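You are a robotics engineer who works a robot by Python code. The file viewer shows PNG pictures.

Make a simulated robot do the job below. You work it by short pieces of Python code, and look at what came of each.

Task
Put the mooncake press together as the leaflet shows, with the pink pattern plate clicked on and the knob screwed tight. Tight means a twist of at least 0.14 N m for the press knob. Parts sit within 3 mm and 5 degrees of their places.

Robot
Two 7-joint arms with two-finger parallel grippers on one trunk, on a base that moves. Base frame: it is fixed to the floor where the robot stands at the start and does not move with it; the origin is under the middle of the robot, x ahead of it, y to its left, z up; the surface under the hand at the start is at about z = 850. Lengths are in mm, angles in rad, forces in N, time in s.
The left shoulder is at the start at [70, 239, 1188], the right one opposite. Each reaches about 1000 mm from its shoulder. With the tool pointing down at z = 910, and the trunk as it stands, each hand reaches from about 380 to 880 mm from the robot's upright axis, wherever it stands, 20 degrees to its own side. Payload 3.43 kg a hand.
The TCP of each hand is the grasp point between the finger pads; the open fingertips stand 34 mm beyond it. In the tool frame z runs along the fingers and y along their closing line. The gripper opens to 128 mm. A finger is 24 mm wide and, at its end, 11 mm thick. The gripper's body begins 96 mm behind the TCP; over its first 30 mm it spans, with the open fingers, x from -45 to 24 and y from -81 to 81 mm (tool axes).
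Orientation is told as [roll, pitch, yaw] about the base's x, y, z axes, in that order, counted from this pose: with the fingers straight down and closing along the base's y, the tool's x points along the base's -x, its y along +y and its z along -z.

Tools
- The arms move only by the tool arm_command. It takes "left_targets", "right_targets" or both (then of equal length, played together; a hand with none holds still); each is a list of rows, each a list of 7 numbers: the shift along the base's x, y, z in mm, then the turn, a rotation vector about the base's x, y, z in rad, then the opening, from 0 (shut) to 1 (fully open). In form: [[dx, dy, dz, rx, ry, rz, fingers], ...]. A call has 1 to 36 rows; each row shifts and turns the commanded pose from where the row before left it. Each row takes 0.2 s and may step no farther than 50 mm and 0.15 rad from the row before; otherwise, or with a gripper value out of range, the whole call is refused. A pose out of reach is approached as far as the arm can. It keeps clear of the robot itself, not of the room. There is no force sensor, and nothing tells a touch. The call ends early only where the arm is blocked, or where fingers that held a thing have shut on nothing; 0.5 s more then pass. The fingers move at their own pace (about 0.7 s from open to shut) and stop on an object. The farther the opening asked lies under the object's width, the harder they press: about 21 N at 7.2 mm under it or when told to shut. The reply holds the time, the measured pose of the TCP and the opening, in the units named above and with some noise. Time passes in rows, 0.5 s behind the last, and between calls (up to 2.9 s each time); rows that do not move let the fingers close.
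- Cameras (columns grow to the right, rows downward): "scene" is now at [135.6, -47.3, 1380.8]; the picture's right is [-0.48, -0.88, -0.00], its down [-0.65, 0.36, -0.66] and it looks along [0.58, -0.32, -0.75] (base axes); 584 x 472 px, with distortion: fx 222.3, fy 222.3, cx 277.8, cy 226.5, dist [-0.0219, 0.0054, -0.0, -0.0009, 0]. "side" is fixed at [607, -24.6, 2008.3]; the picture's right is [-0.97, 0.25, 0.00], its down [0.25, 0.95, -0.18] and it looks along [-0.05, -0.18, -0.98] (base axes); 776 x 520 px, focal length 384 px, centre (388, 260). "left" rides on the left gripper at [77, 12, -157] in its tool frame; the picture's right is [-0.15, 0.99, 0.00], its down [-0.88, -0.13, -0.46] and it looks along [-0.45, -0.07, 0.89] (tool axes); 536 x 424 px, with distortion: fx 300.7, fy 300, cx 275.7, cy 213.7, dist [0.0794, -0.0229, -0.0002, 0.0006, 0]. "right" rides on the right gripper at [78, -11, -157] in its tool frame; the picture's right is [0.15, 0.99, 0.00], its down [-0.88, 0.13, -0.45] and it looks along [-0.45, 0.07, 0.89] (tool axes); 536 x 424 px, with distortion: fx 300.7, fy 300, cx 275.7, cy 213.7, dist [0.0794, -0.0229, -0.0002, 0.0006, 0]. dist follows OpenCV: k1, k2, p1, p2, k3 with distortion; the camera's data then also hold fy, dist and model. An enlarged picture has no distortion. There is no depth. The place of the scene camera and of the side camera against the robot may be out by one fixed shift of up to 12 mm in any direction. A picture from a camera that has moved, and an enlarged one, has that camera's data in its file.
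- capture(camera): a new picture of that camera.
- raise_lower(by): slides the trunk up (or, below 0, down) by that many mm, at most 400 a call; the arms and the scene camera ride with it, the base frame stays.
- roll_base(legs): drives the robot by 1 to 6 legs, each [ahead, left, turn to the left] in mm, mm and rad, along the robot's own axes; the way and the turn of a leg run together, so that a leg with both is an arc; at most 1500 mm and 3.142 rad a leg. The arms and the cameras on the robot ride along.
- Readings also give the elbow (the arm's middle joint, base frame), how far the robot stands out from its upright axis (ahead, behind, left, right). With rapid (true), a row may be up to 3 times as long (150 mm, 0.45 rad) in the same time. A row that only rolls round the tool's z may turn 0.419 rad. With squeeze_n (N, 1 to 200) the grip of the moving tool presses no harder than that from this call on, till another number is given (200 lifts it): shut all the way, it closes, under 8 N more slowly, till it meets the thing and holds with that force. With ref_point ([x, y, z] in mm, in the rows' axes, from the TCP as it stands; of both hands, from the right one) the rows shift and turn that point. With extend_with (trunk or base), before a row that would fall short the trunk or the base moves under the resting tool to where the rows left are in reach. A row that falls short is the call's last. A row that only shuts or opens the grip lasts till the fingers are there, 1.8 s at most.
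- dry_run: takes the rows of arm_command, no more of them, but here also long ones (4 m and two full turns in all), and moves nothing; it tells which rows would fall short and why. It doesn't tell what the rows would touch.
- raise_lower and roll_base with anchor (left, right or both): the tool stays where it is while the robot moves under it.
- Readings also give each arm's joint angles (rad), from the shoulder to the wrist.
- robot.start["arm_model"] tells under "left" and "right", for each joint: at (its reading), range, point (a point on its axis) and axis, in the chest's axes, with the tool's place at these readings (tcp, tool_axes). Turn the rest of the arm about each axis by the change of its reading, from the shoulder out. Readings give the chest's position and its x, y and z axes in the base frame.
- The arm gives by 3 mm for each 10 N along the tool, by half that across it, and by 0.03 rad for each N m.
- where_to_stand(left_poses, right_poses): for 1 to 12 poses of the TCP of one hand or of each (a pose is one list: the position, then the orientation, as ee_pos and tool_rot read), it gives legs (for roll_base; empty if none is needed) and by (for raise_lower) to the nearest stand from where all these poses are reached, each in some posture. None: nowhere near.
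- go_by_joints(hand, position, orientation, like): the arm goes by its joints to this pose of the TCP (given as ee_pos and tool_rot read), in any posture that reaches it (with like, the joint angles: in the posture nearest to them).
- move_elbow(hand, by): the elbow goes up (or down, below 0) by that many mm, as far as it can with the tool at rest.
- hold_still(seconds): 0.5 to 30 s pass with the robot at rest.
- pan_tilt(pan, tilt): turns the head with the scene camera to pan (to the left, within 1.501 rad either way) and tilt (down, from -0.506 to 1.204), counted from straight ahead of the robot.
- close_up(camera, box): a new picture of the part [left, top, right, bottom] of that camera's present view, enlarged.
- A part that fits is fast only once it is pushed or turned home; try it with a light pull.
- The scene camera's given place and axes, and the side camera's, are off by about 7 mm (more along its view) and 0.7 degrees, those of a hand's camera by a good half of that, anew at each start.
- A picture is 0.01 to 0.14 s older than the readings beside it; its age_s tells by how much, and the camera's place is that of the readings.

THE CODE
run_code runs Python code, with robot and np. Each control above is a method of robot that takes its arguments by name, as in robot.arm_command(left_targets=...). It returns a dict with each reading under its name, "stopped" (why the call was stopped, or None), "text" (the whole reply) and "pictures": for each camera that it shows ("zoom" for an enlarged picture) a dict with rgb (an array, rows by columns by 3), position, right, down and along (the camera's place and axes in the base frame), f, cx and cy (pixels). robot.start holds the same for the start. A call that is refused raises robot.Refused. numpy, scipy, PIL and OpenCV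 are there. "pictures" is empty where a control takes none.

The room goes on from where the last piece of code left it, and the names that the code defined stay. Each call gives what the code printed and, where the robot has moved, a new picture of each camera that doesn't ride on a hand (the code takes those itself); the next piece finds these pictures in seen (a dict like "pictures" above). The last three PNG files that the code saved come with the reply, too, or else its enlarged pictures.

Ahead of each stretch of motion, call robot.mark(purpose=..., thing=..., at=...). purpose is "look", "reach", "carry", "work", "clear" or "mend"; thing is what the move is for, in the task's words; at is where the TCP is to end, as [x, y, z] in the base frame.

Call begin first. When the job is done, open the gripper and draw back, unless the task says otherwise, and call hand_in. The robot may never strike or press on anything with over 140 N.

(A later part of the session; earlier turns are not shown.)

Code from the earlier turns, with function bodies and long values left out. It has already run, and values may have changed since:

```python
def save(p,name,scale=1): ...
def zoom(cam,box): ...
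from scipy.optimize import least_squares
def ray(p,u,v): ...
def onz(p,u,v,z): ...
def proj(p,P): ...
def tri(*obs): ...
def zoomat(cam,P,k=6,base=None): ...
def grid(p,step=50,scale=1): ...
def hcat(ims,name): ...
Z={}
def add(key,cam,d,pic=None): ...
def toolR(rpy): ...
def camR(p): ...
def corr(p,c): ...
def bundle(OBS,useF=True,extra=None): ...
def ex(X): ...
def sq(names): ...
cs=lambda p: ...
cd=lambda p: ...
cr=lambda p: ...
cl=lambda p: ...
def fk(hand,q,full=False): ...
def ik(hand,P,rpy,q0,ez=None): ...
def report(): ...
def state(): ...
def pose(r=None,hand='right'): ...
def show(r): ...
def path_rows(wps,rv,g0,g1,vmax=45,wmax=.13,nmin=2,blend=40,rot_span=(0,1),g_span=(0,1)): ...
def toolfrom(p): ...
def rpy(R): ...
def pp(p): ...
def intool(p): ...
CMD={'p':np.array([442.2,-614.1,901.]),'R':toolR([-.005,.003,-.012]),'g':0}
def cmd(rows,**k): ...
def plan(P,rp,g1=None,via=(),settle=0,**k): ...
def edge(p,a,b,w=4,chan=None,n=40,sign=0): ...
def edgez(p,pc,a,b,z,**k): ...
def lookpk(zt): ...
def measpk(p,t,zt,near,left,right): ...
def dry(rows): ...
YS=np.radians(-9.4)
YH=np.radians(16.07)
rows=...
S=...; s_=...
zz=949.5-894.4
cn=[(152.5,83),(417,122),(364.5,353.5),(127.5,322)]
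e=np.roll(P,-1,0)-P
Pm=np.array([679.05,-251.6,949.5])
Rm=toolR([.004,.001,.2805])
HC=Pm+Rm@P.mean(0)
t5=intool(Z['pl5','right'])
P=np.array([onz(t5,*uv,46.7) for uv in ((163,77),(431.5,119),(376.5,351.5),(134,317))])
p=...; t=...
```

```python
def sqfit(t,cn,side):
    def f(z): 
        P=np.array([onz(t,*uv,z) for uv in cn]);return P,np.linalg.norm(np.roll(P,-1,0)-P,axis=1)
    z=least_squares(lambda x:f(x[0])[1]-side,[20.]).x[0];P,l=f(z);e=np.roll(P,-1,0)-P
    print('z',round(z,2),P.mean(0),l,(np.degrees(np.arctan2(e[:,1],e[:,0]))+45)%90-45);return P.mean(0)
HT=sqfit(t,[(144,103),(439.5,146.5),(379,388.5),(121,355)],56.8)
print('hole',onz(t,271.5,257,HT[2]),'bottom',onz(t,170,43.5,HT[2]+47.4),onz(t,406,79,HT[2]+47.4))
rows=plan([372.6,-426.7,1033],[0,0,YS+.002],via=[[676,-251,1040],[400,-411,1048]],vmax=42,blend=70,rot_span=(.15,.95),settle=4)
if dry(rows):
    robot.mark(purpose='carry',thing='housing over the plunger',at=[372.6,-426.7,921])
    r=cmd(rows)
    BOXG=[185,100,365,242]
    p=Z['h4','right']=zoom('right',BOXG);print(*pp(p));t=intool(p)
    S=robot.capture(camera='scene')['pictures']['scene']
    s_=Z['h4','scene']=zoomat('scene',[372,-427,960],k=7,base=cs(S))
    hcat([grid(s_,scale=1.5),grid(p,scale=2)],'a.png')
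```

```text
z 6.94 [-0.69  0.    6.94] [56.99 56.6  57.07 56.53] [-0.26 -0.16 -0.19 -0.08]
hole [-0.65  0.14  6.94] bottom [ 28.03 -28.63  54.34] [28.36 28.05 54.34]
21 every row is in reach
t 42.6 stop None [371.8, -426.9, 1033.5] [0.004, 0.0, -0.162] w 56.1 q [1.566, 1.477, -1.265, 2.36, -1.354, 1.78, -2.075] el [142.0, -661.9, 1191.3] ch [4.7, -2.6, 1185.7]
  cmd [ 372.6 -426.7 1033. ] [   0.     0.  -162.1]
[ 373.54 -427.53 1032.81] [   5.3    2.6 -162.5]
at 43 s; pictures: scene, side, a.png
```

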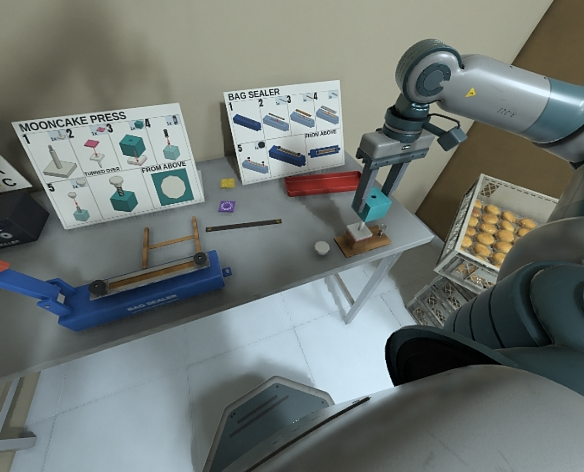

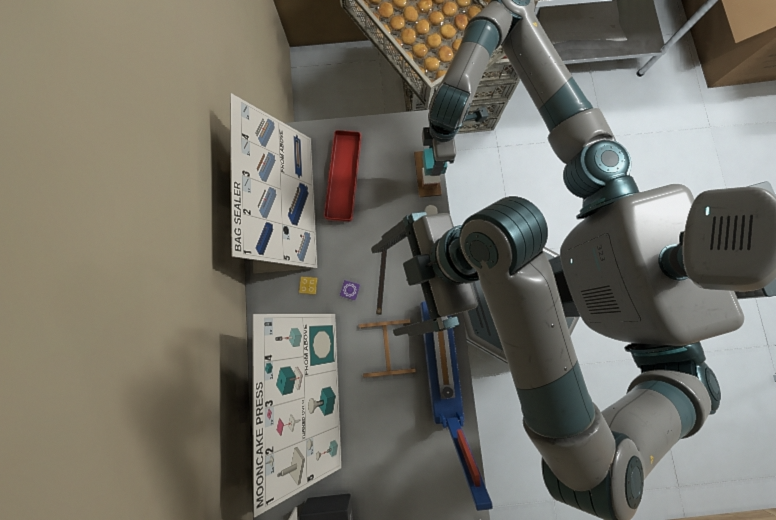

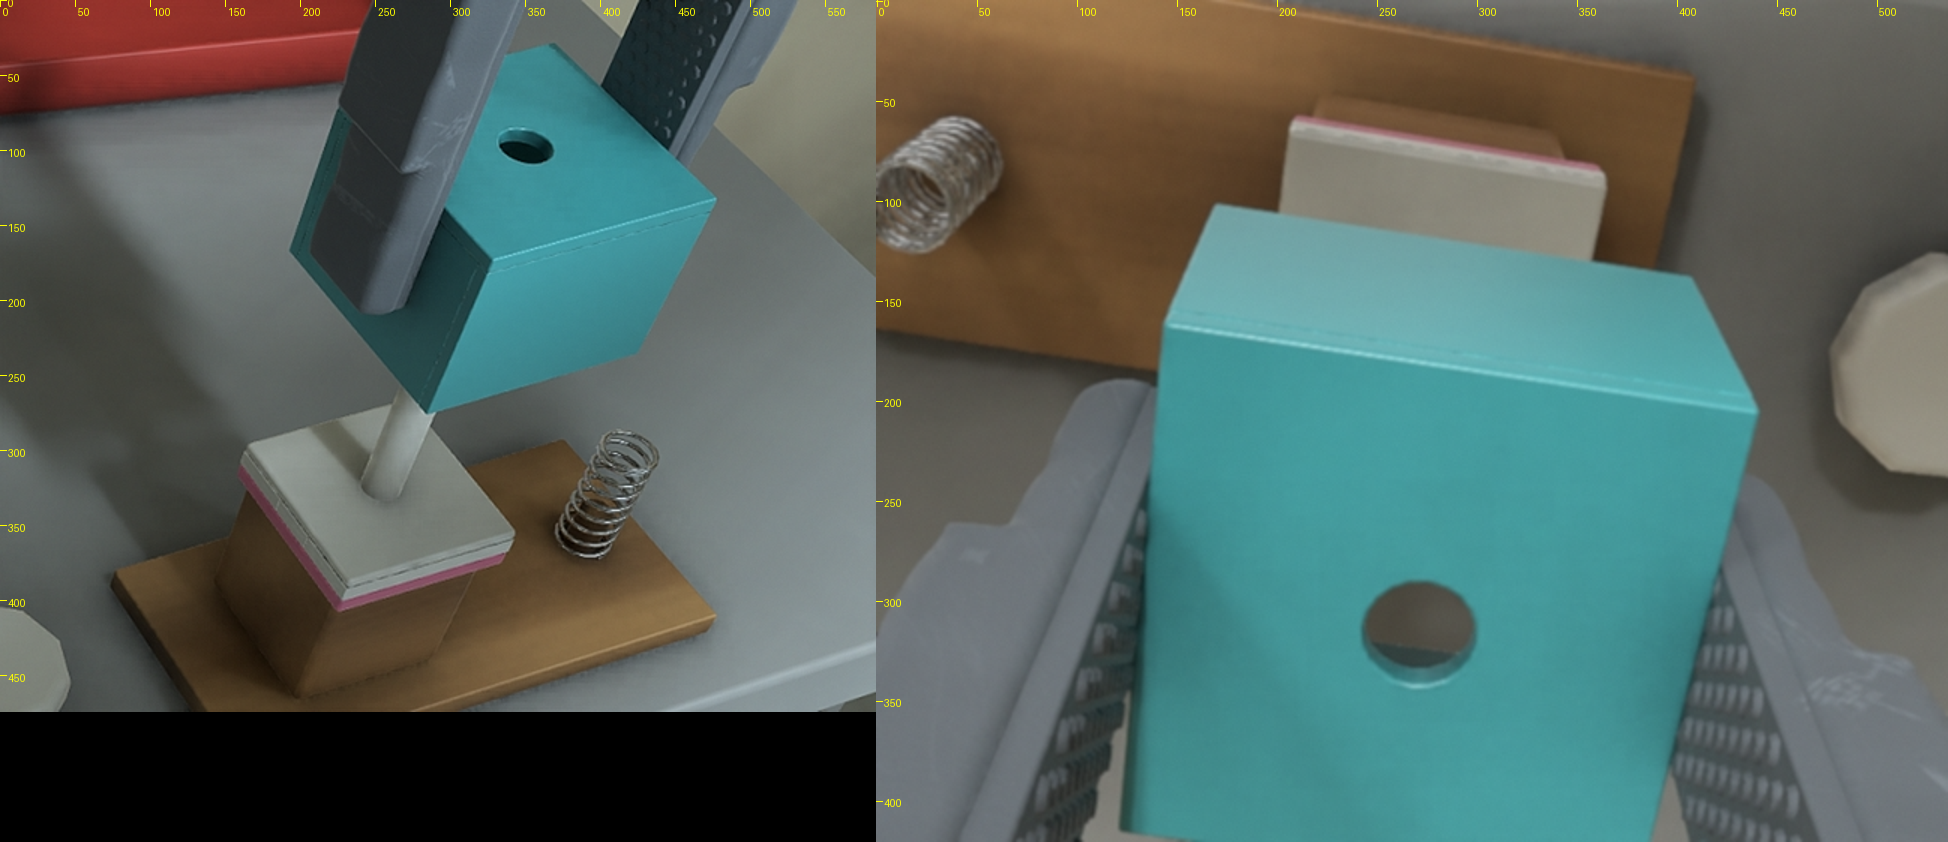

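```python
BOXE2=[232,105,332,184]
def measpl(zt,verbose=True):
    p=zoom('right',BOXE2);t=intool(p);zb=zt-900.3;ztp=zt-911.1
    a,b=proj(t,[[23.6,-20,zb],[23.6,20,zb]]);A,B=edgez(p,t,a,b,zb,chan=(0,-1,1),w=9,sign=1)
    return p,t,(A[0]+B[0])/2-24.1
p,t,dx=measpl(1033.1);zt=1033.1
ys=[]
for sy in(-1,1):
    a,b=proj(t,[[21,24.6*sy,zt-910.5],[13,24.6*sy,zt-910.5]]);A,B=edgez(p,t,a,b,zt-910.5,w=9,chan=(0,0,1),n=15);ys.append((A[1]+B[1])/2)
a,b=proj(t,[[28.2,-25,54.3],[28.2,25,54.3]]);edgez(p,t,a,b,54.3,chan=(-1,0,1),w=5)
print(dx,np.mean(ys),np.diff(ys))
grid(p,scale=2).save('a.png')
```

```text
px [147.8  81.1] [372.4 118.4] e 0.05 [ 25.1  -19.95] [24.86 19.96] mid [24.98  0.01] ang 0.34
  px [116.4 112.5] [110.4 159.4] e 0.05 [ 21.01 -24.26] [ 13.01 -24.34] mid [ 17.01 -24.3 ] ang 0.53
  px [402.2 158.1] [392.7 203.8] e 0.03 [20.98 25.19] [12.98 25.14] mid [16.98 25.17] ang 0.38
  px [ 81.  161.8] [457.3 219.4] e 0.12 [ 28.04 -25.01] [28.2 25. ] mid [28.12 -0.  ] ang -0.18
0.8806481496480423 0.4338962614673392 [49.46]
at 43 s; pictures: a.png
```

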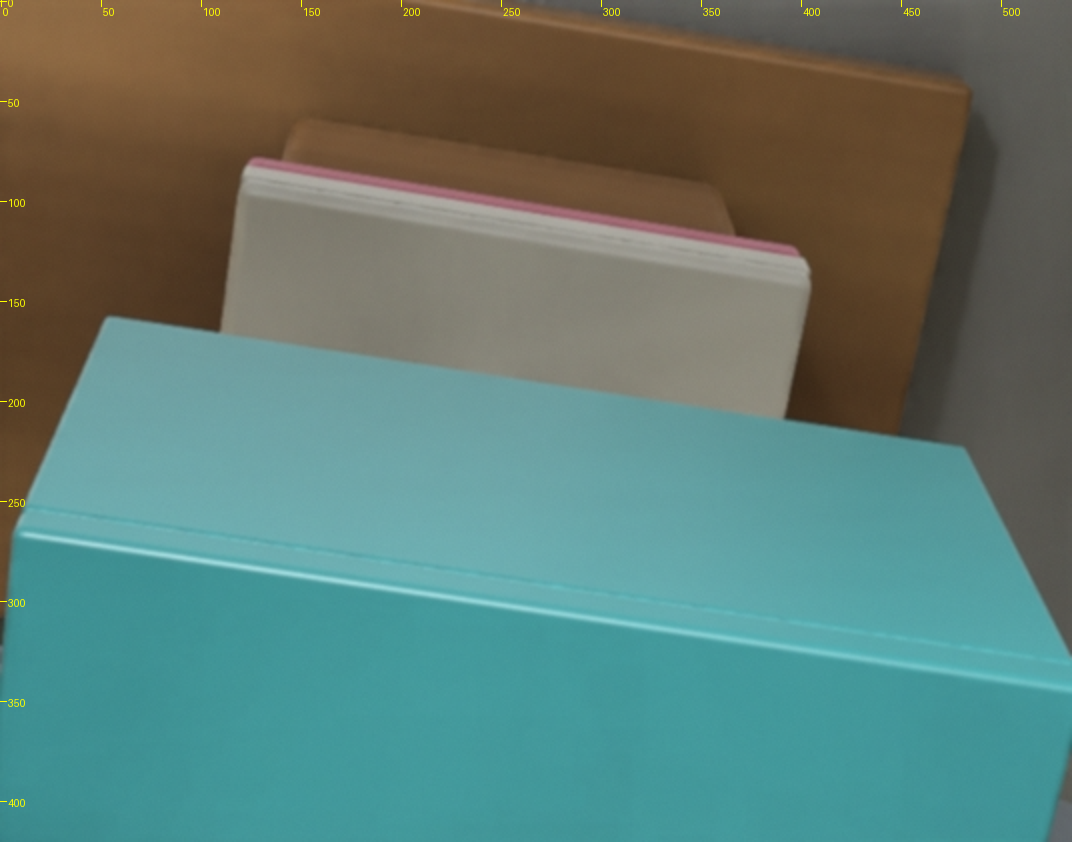

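```python
r=cmd(plan([371.9,-425.9,985],[0,0,-.171],vmax=14,settle=4))
def lookh(zt,xs=(24,22.5)):
    p,t,dx=measpl(zt);print(*pp(p))
    S=robot.capture(camera='scene')['pictures']['scene']
    s_=zoomat('scene',[372,-427,zt-55],k=9,base=cs(S))
    hcat([grid(s_,scale=1.5),grid(p,scale=2)],'a.png');print(dx);return p,t,s_
p,t,s_=lookh(985)
```

```text
t 44.7 stop None [371.4, -426.6, 985.0] [-0.002, 0.001, -0.168] w 56.1 q [1.463, 1.499, -1.323, 2.389, -1.478, 1.67, -2.079] el [130.6, -665.8, 1184.6] ch [4.7, -2.6, 1185.7]
  cmd [ 371.9 -425.9  985. ] [   0.    0. -171.]
  px [130.2 144.9] [394.9 186.1] e 0.05 [ 24.42 -19.97] [24.48 19.96] mid [24.45 -0.01] ang -0.09
[ 371.82 -427.09  984.75] [   3.9    0.4 -169.9]
0.35326042588682327
at 45 s; pictures: scene, side, a.png
```

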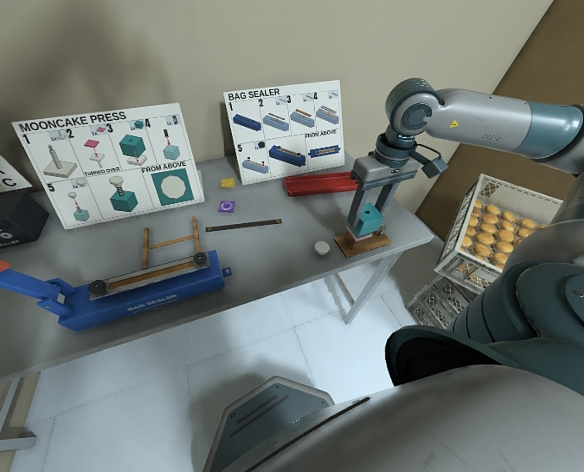

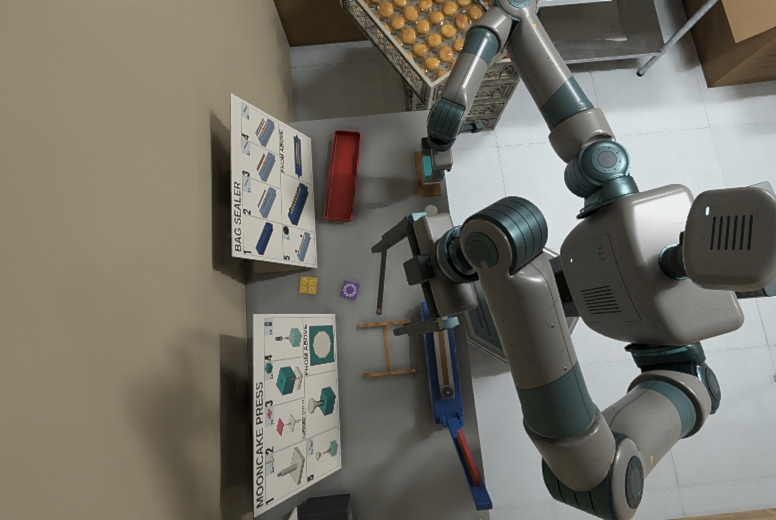

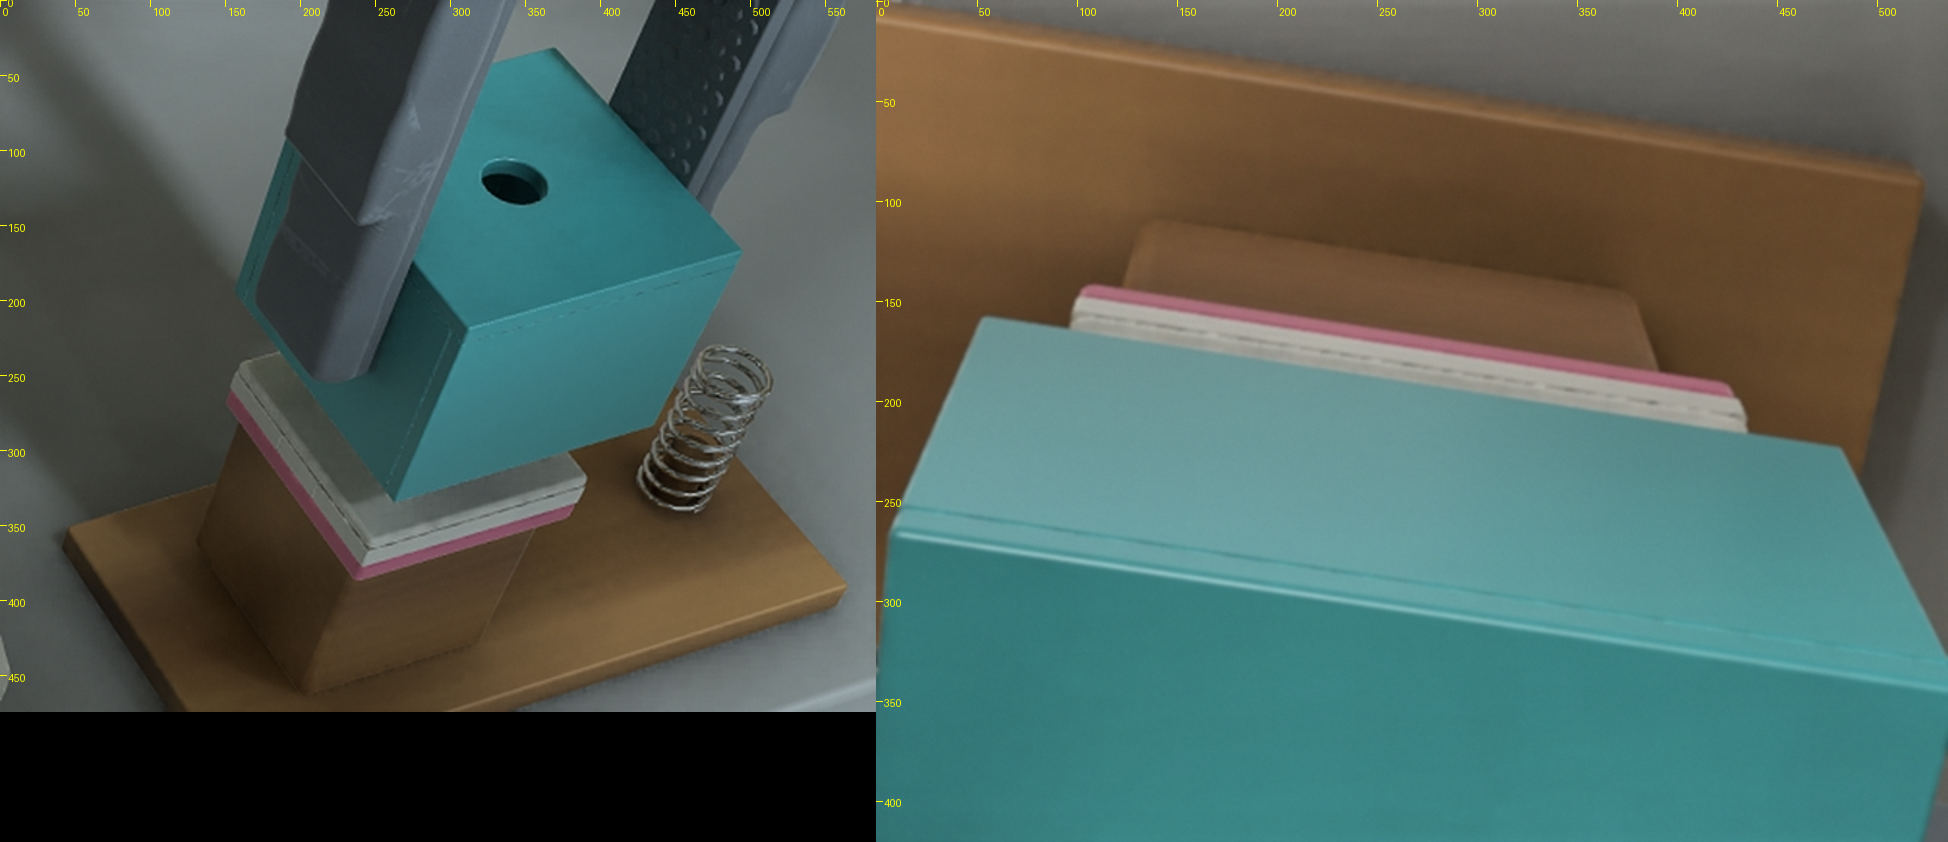

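```python
a,b=onz(t,97,160,75),onz(t,435.5,213,75);print(a,b);dy=(a[1]+b[1])/2+.15
d=CMD['R']@[.6,dy,0];print(d)
r=cmd(plan(CMD['p']+[d[0],d[1],-14],CMD['R'],vmax=4,settle=3))
def lookh2(zt):
    p=zoom('right',[230,172,320,243]);print(*pp(p));t=intool(p)
    S=robot.capture(camera='scene')['pictures']['scene']
    s_=zoomat('scene',[372,-427,zt-40],k=9,base=cs(S))
    hcat([grid(s_,scale=1.5),grid(p,scale=2)],'a.png');return p,t,s_
p,t,s_=lookh2(971)
```

```text
[ 23.74 -24.07  75.  ] [23.74 25.27 75.  ]
[-0.46  0.84 -0.  ]
t 46.6 stop None [369.5, -425.5, 970.5] [-0.002, 0.001, -0.168] w 56.1 q [1.433, 1.503, -1.34, 2.4, -1.513, 1.639, -2.075] el [131.3, -665.2, 1185.4] ch [4.7, -2.6, 1185.7]
  cmd [ 371.44 -425.06  971.  ] [   0.    0. -171.]
[ 370.96 -424.86  971.58] [   2.7   -0.  -169.6]
at 47 s; pictures: scene, side, a.png
```

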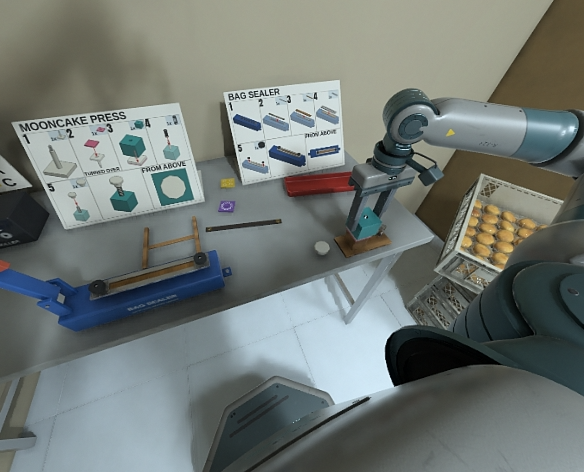

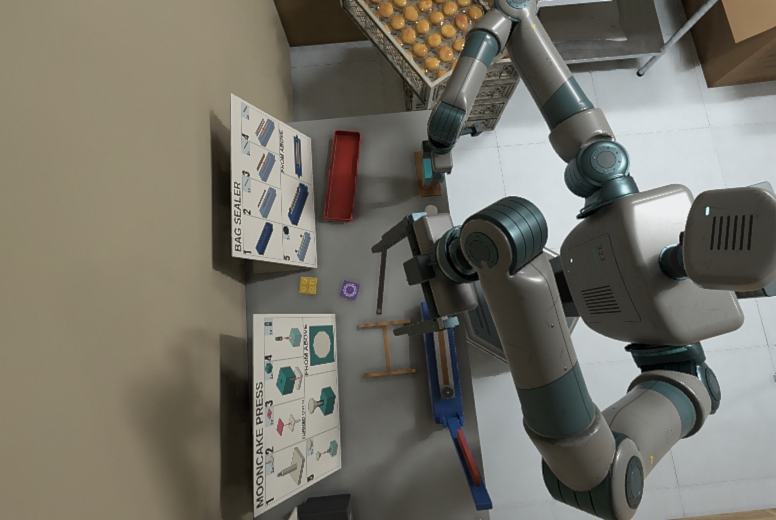

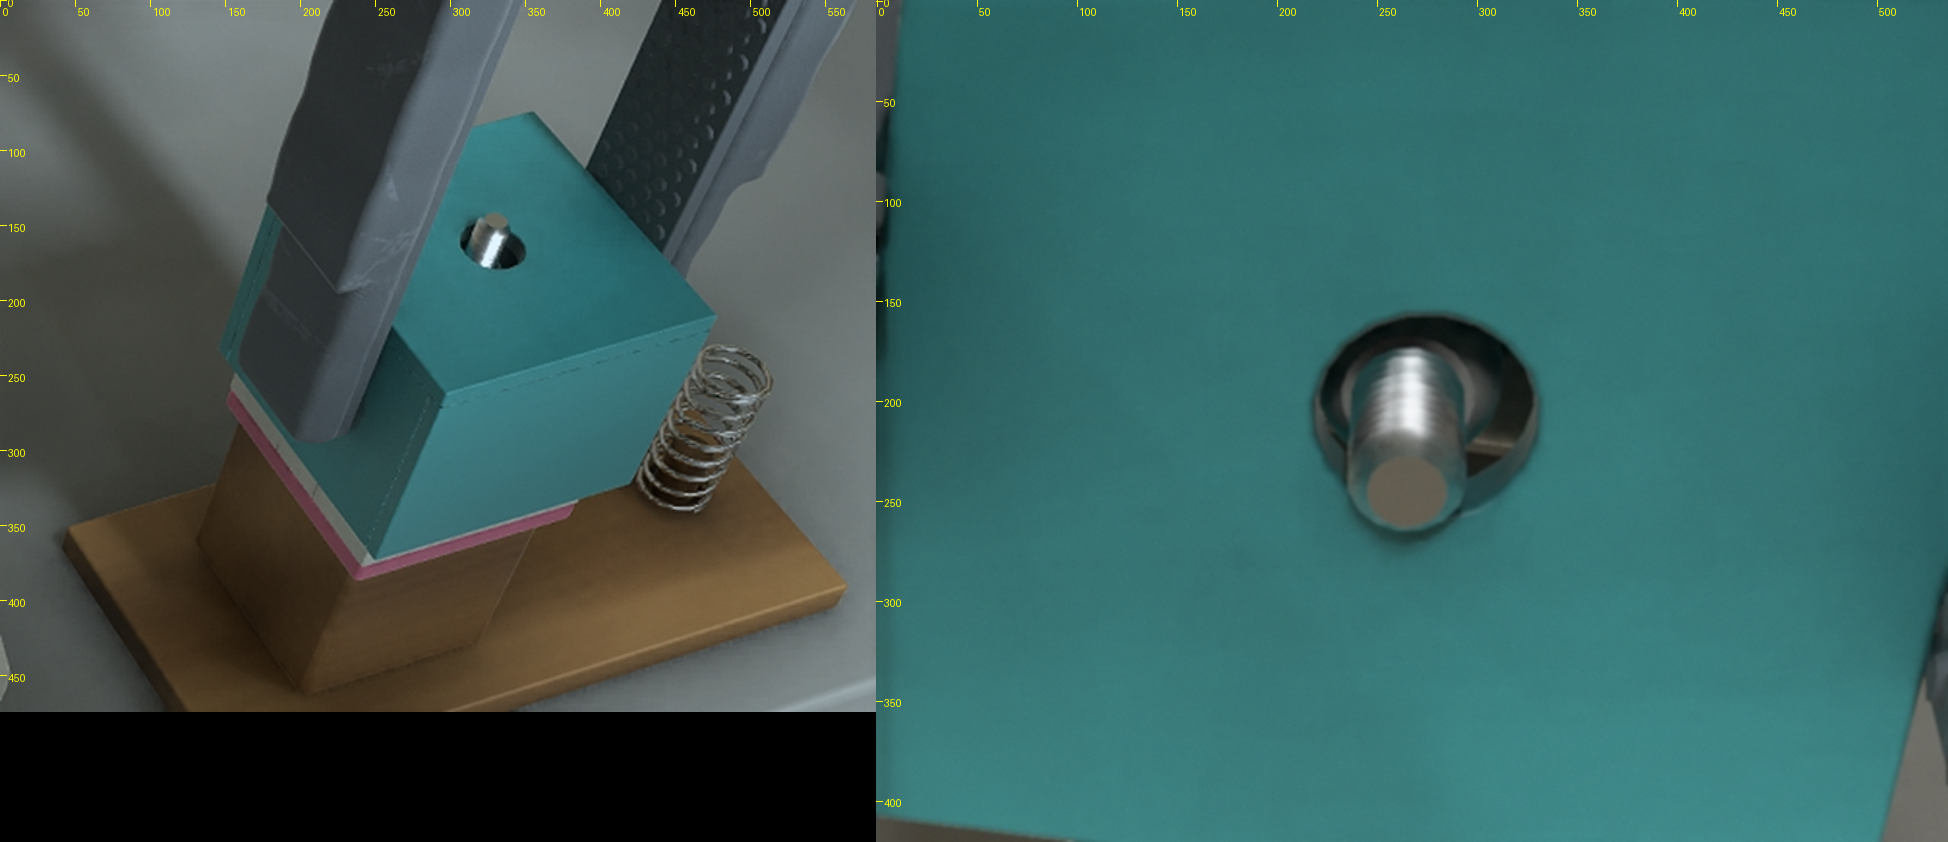

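```python
print(onz(t,265,245,4.0),onz(t,275,208,6.94),onz(t,218,206,6.94),onz(t,332,208,6.94),onz(t,235,235,5),onz(t,295,235,5),onz(t,267,173,14))
p2,t2,dx=measpl(971);print(dx)
q=cs(s_);print(onz(q,331.5,147,967)-onz(q,329,163.5,964.06))
grid(p2,scale=2).save('a.png')
```

```text
[-3.68 -0.4   4.  ] [-0.79  0.17  6.94] [-1.47 -5.65  6.94] [0.12 5.96 6.94] [-3.53 -3.54  5.  ] [-2.58  2.53  5.  ] [-0.23 -0.79 14.  ]
  px [123.9 167.9] [403.1 210.7] e 0.06 [ 24.23 -19.98] [24.36 19.96] mid [24.3  -0.01] ang -0.18
0.1960187400913398
[ 2.72 -2.34  2.94]
at 47 s; pictures: a.png
```

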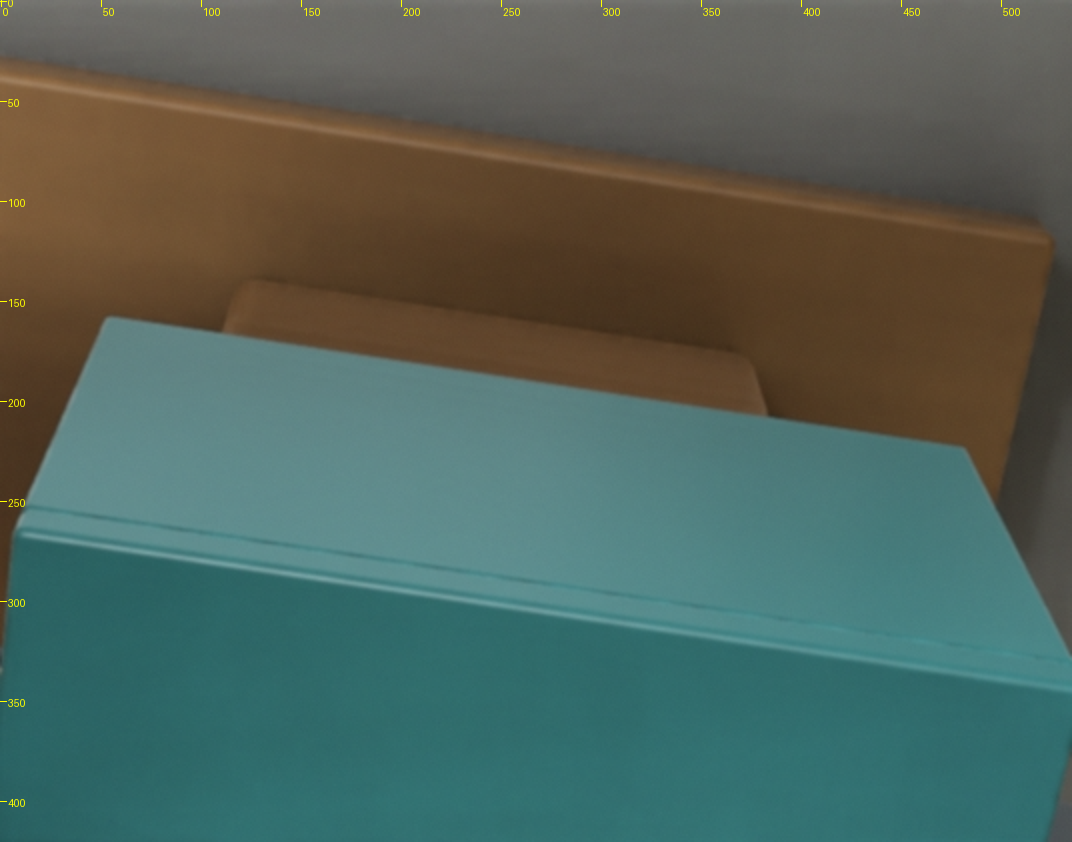

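```python
def blk(zt):
    p=zoom('right',BOXE2);t=intool(p);z=zt-853.5
    a,b=proj(t,[[20.5,-18,z],[20.5,18,z]]);edgez(p,t,a,b,z,w=12,sign=1)
    return p,t
blk(971);print(onz(t2,135,109,131.5),onz(t2,372,144,131.5))
r=cmd([[.55,-.45,0,0,0,0,0]]*2+[[0,0,0,0,0,0,0]]*2)
p,t,s_=lookh2(971);blk(971)
```

```text
px [151.8 123. ] [360.4 174.1] e 2.93 [ 21.26 -17.98] [18.29 18.07] mid [19.77  0.05] ang 4.72
[ 20.29 -21.51 131.5 ] [ 20.75  20.6  131.5 ]
t 47.5 stop None [370.2, -426.3, 971.2] [0.0, 0.001, -0.168] w 56.1 q [1.431, 1.503, -1.34, 2.396, -1.515, 1.639, -2.08] el [131.3, -665.2, 1185.4] ch [4.7, -2.6, 1185.7]
  cmd [ 372.54 -425.96  971.  ] [   0.    0. -171.]
[ 370.1  -424.5   971.44] [   3.9    0.6 -170.1]
  px [149.8 135.8] [361.4 168.1] e 0.04 [ 19.12 -18.04] [19.3  18.04] mid [19.21 -0.  ] ang -0.29
at 48 s; pictures: scene, side, a.png
```

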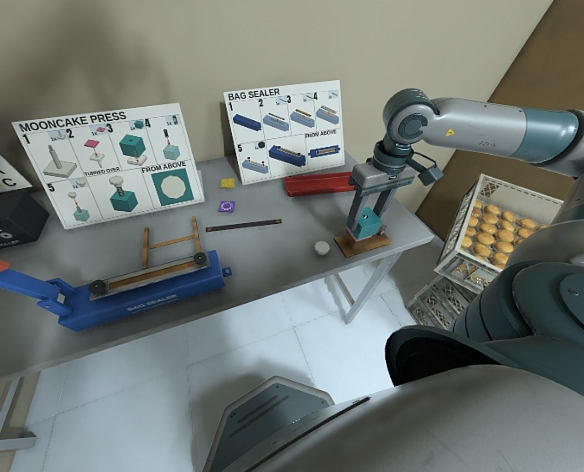

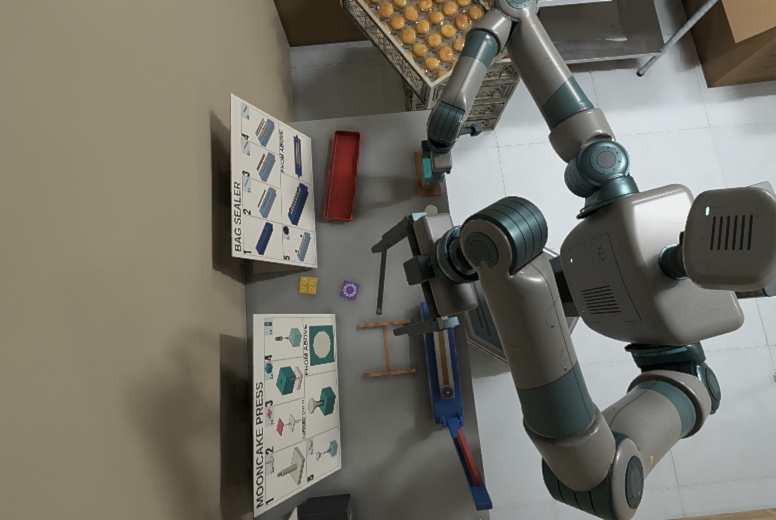

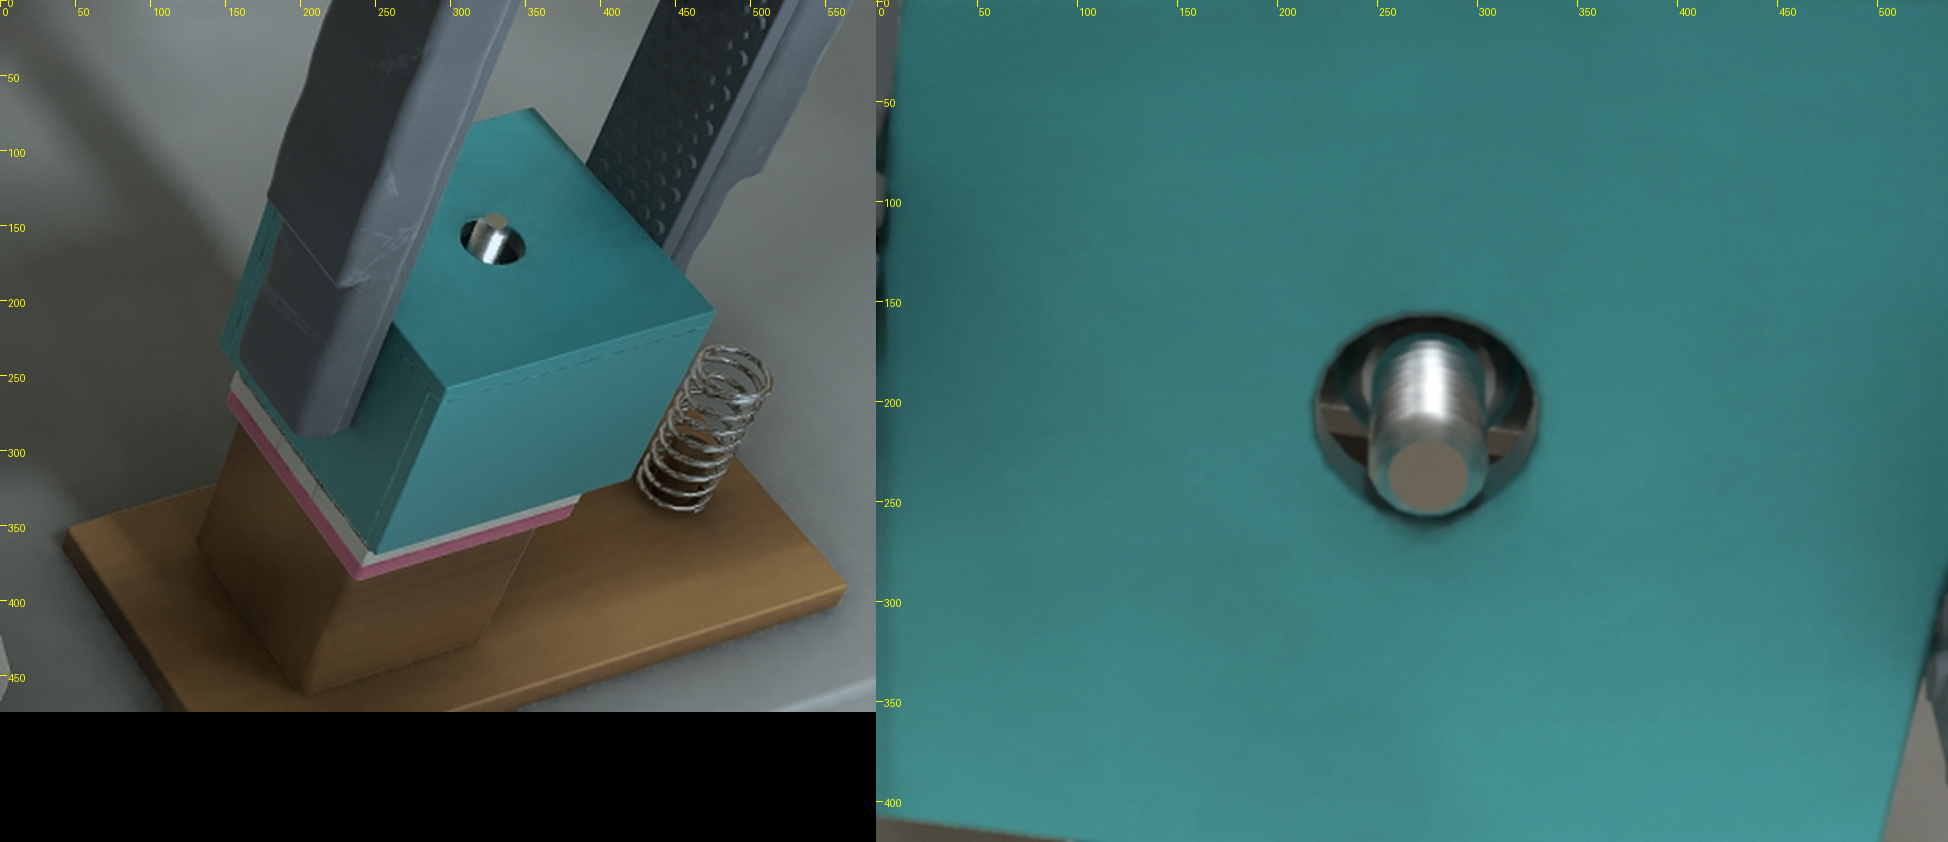

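```python
r=cmd([[.6,.1,-.5,0,0,0,0]]+[[0,0,-1.2,0,0,0,0]]*7+[[0,0,0,0,0,0,0]])
p,t,s_=lookh2(962);_=blk(962)
```

```text
t 49.4 stop None [372.7, -426.4, 967.3] [0.0, 0.003, -0.168] w 56.1 q [1.421, 1.501, -1.346, 2.386, -1.524, 1.628, -2.086] el [133.6, -664.9, 1182.9] ch [2.5, -1.6, 1184.9]
  cmd [ 373.14 -425.86  962.1 ] [   0.    0. -171.]
[ 373.58 -426.75  966.73] [   5.6    2.3 -168.4]
  px [149.6 130.9] [367.6 164.3] e 0.04 [ 21.83 -17.96] [22.   17.95] mid [21.91 -0.01] ang -0.28
at 49 s; pictures: scene, side, a.png
```

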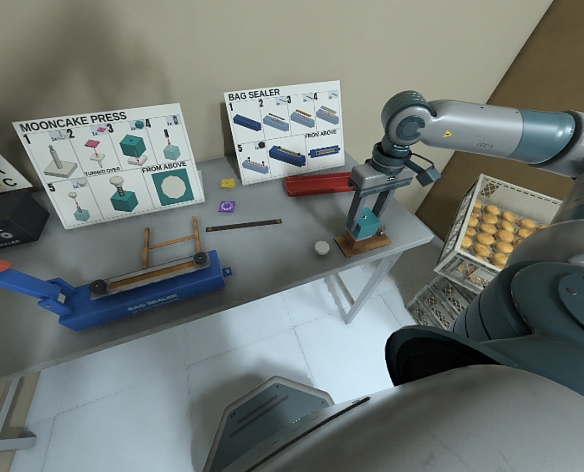

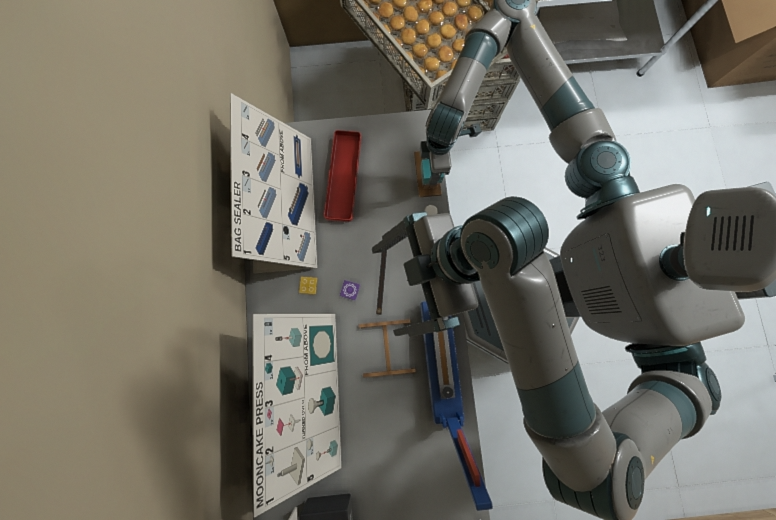

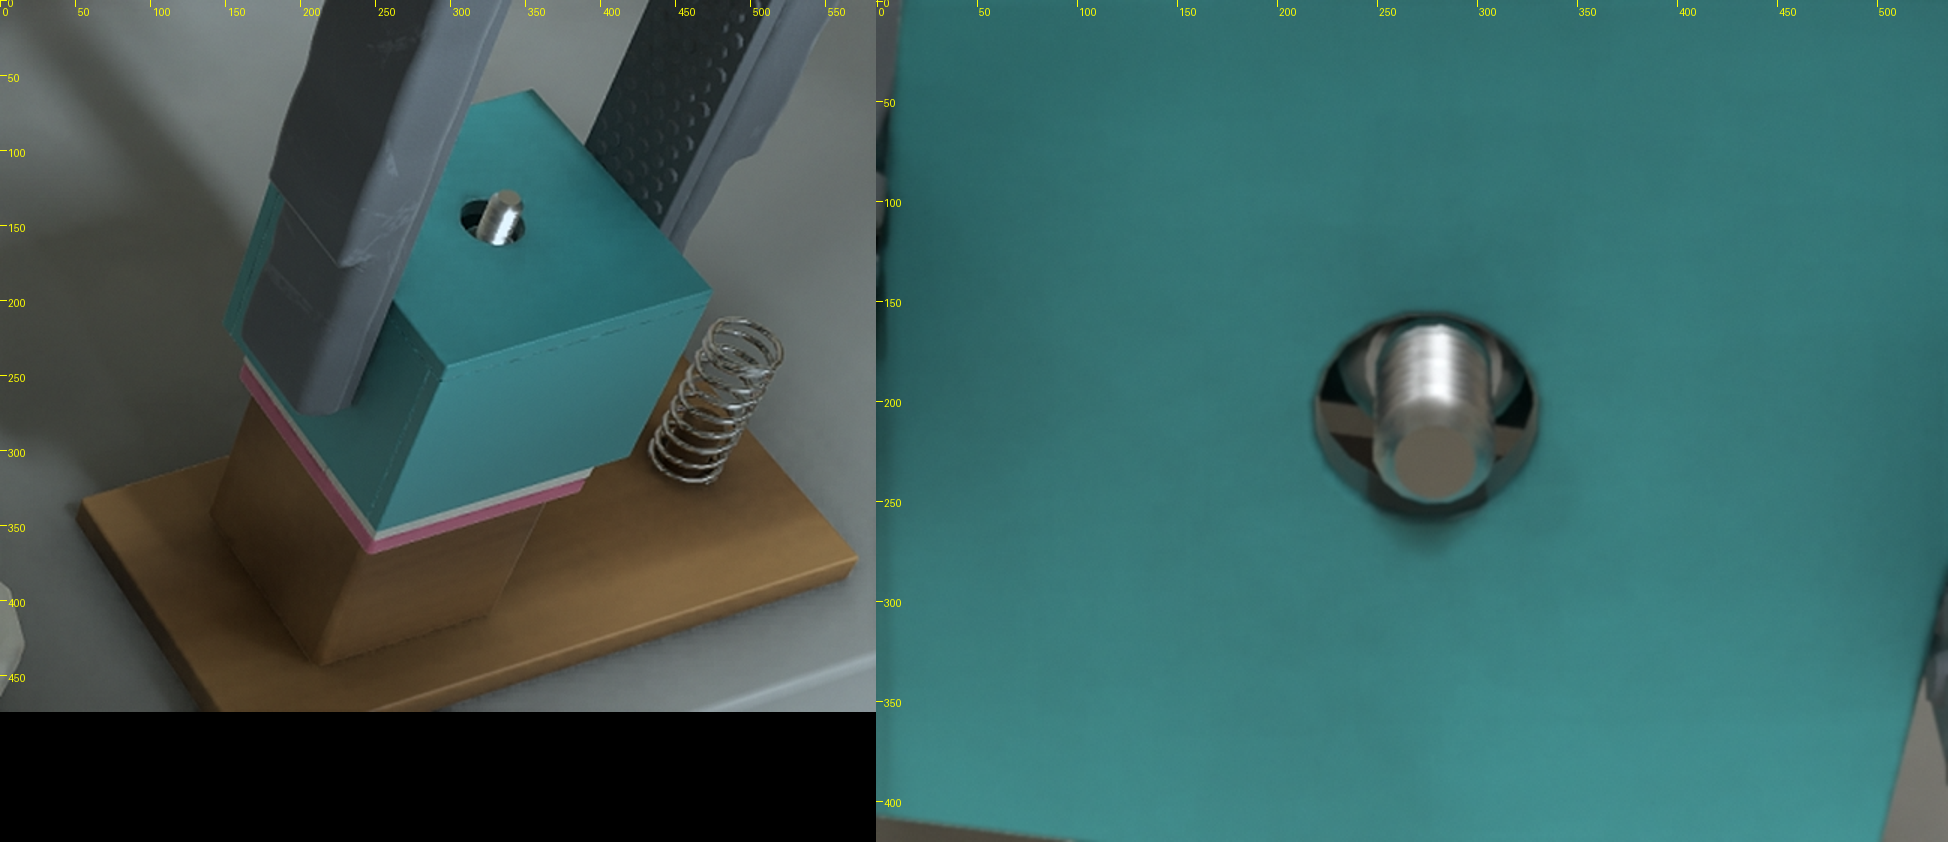

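```python
print(onz(t,279,231,0));q=cs(s_);print(onz(q,340.5,132,967)-onz(q,328.5,148,960.06))
r=cmd([[0,0,3,0,0,0,0],[0,0,3,0,0,0,0],[-.6,.25,.3,0,0,0,0],[-.6,.25,0,0,0,0,0]]+[[0,0,0,0,0,0,0]]*2)
p,t,s_=lookh2(962);_=blk(968.4)
```

```text
[0.1  0.45 0.  ]
[-0.99 -0.77  6.94]
t 50.7 stop None [371.0, -424.6, 968.8] [-0.002, 0.0, -0.168] w 56.1 q [1.421, 1.501, -1.34, 2.398, -1.524, 1.632, -2.077] el [133.6, -664.9, 1182.9] ch [2.9, -2.3, 1185.5]
  cmd [ 371.94 -425.36  968.4 ] [   0.    0. -171.]
[ 371.46 -424.63  966.12] [   4.7   -0.3 -169.4]
  px [149.  138.8] [362.5 171.4] e 0.07 [ 19.18 -18.04] [19.35 18.04] mid [19.26 -0.  ] ang -0.28
at 51 s; pictures: scene, side, a.png
```

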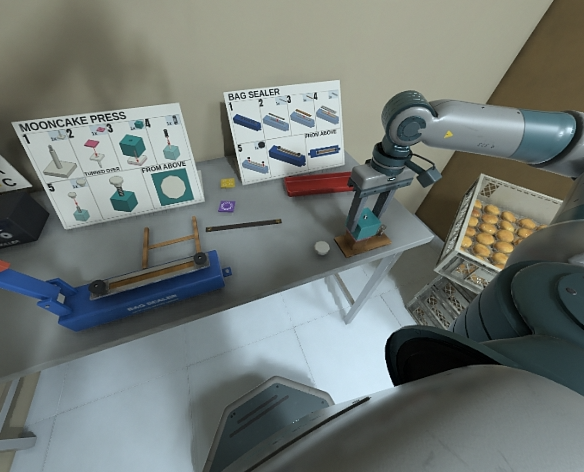

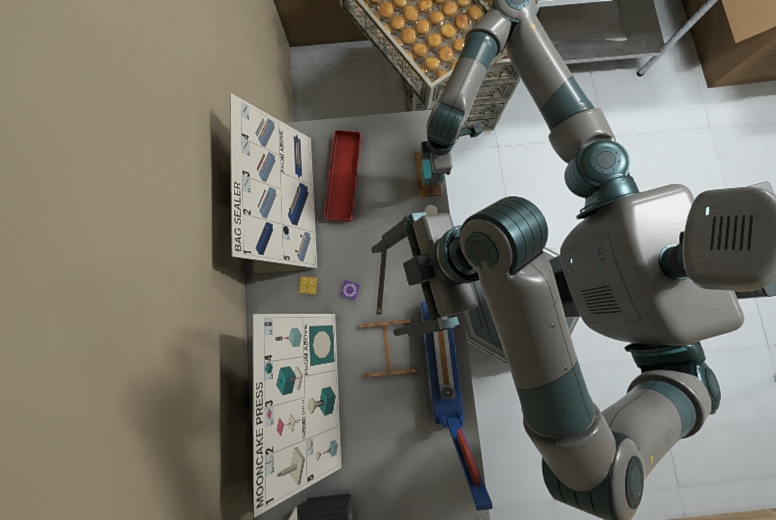

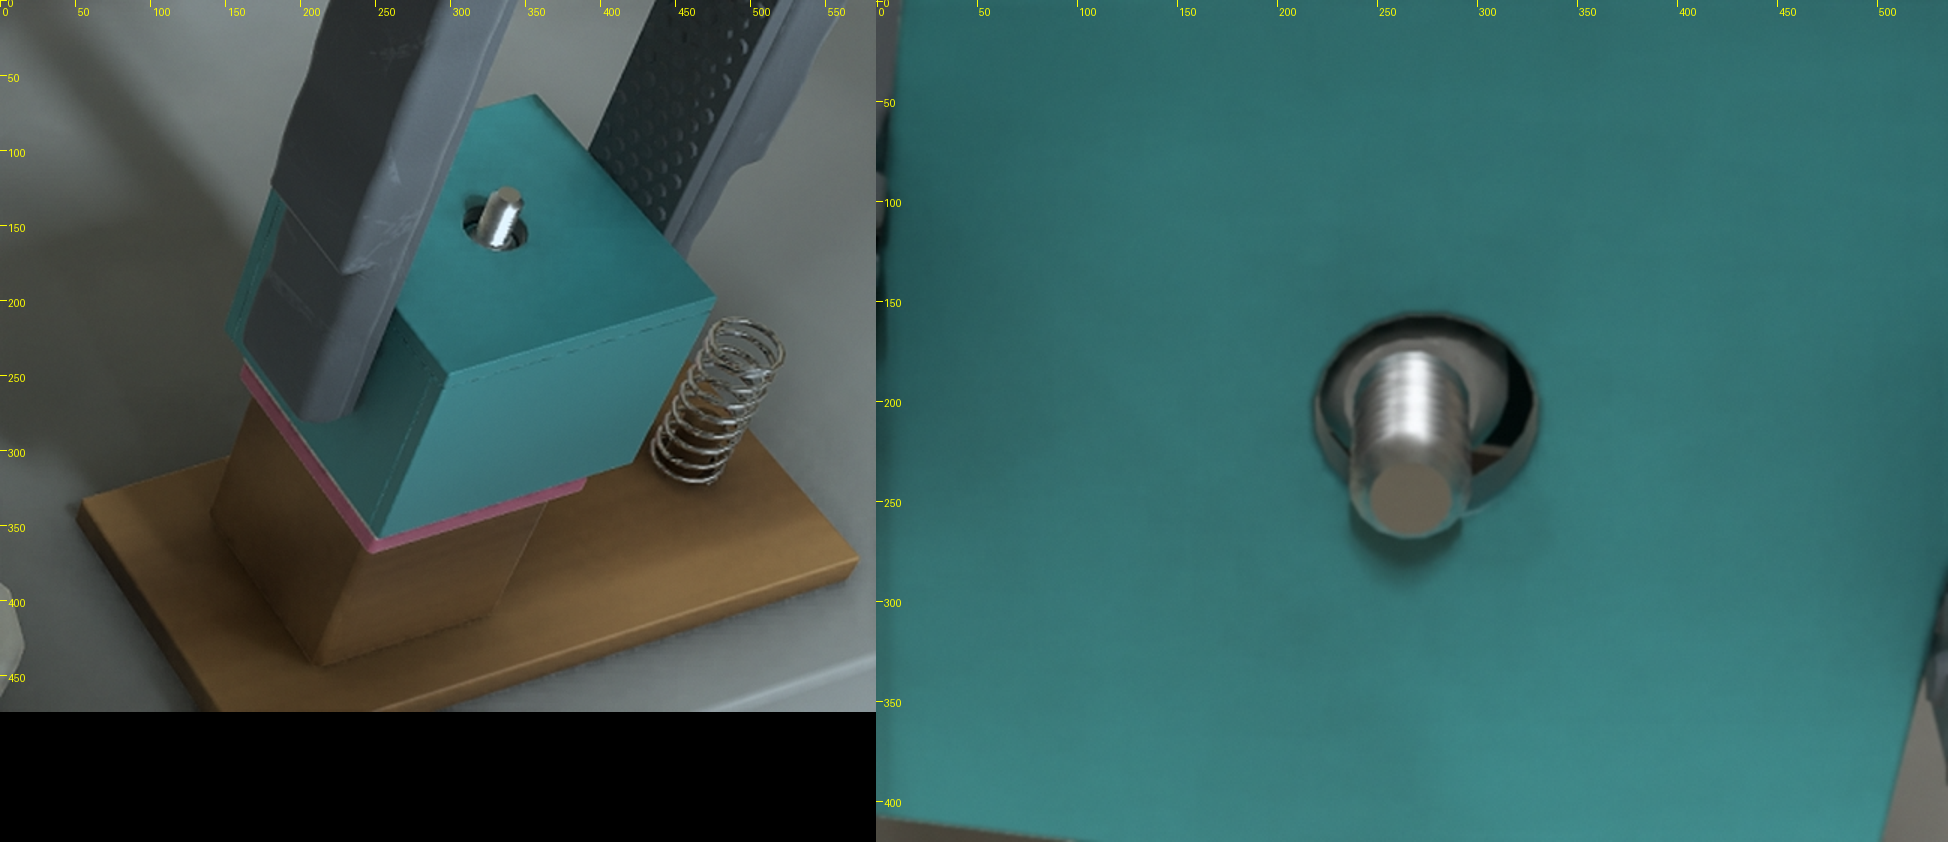

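```python
def rel(t,uvt,s_,uvs_tip,uvs_hole,zt):
    h=onz(t,275,208,6.94);q=cs(s_)
    def f(x):
        a=CMD['R']@(onz(t,*uvt,6.94-x[0])-h);b=onz(q,*uvs_tip,zt-6.94+x[0])-onz(q,*uvs_hole,zt-6.94);return a,b
    x=least_squares(lambda x:(f(x)[0]-f(x)[1])[:2],[5.]).x;print(x,*f(x))
rel(t,(266.5,248.5),s_,(340,129.5),(330.5,152),967.5)
S=robot.capture(camera='scene')['pictures']['scene']
s2=zoomat('scene',[372,-427,962],k=30,base=cs(S));grid(s2,scale=1.5).save('a.png')
```

```text
[8.09] [ 0.51 -0.83  8.09] [ 0.55 -0.82  8.09]
at 51 s; pictures: a.png
```

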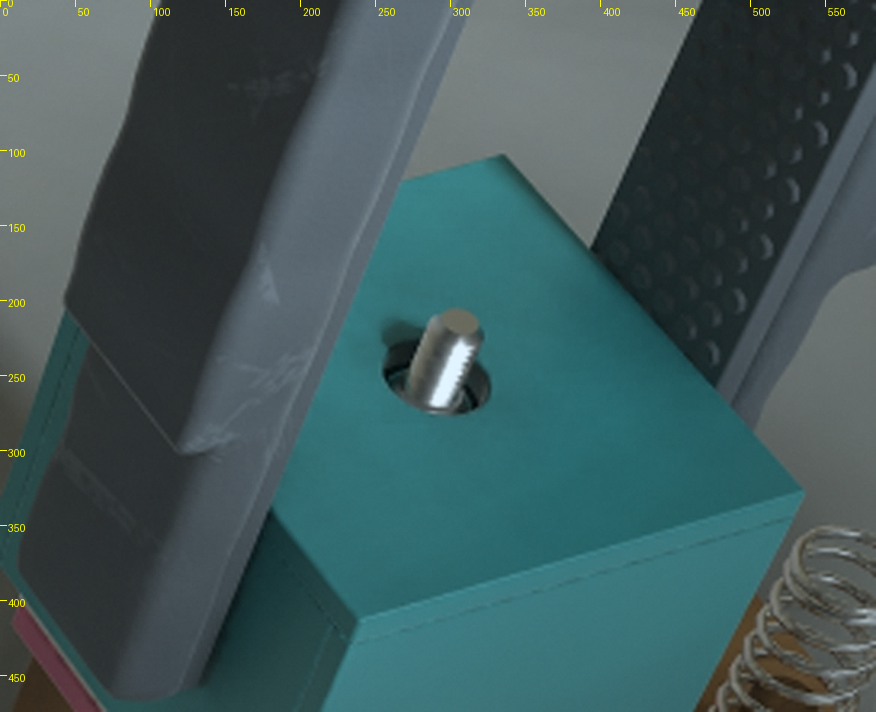

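```python
r=cmd([[.1,-.6,-.4,0,0,0,0]]+[[0,0,-1,0,0,0,0]]*5+[[0,0,0,0,0,0,0]])
p,t,s_=lookh2(962);_=blk(963)
```

```text
t 52.4 stop None [370.6, -427.1, 962.3] [-0.002, 0.001, -0.168] w 56.1 q [1.41, 1.506, -1.346, 2.395, -1.536, 1.621, -2.084] el [131.3, -666.5, 1184.5] ch [2.9, -2.3, 1185.5]
  cmd [ 372.04 -425.96  963.  ] [   0.    0. -171.]
[ 371.71 -427.63  961.54] [   3.4    0.5 -168.3]
  px [147.9 142.4] [365.2 175.5] e 0.05 [ 19.75 -18.02] [19.93 18.02] mid [19.84 -0.  ] ang -0.28
at 52 s; pictures: scene, side, a.png
```

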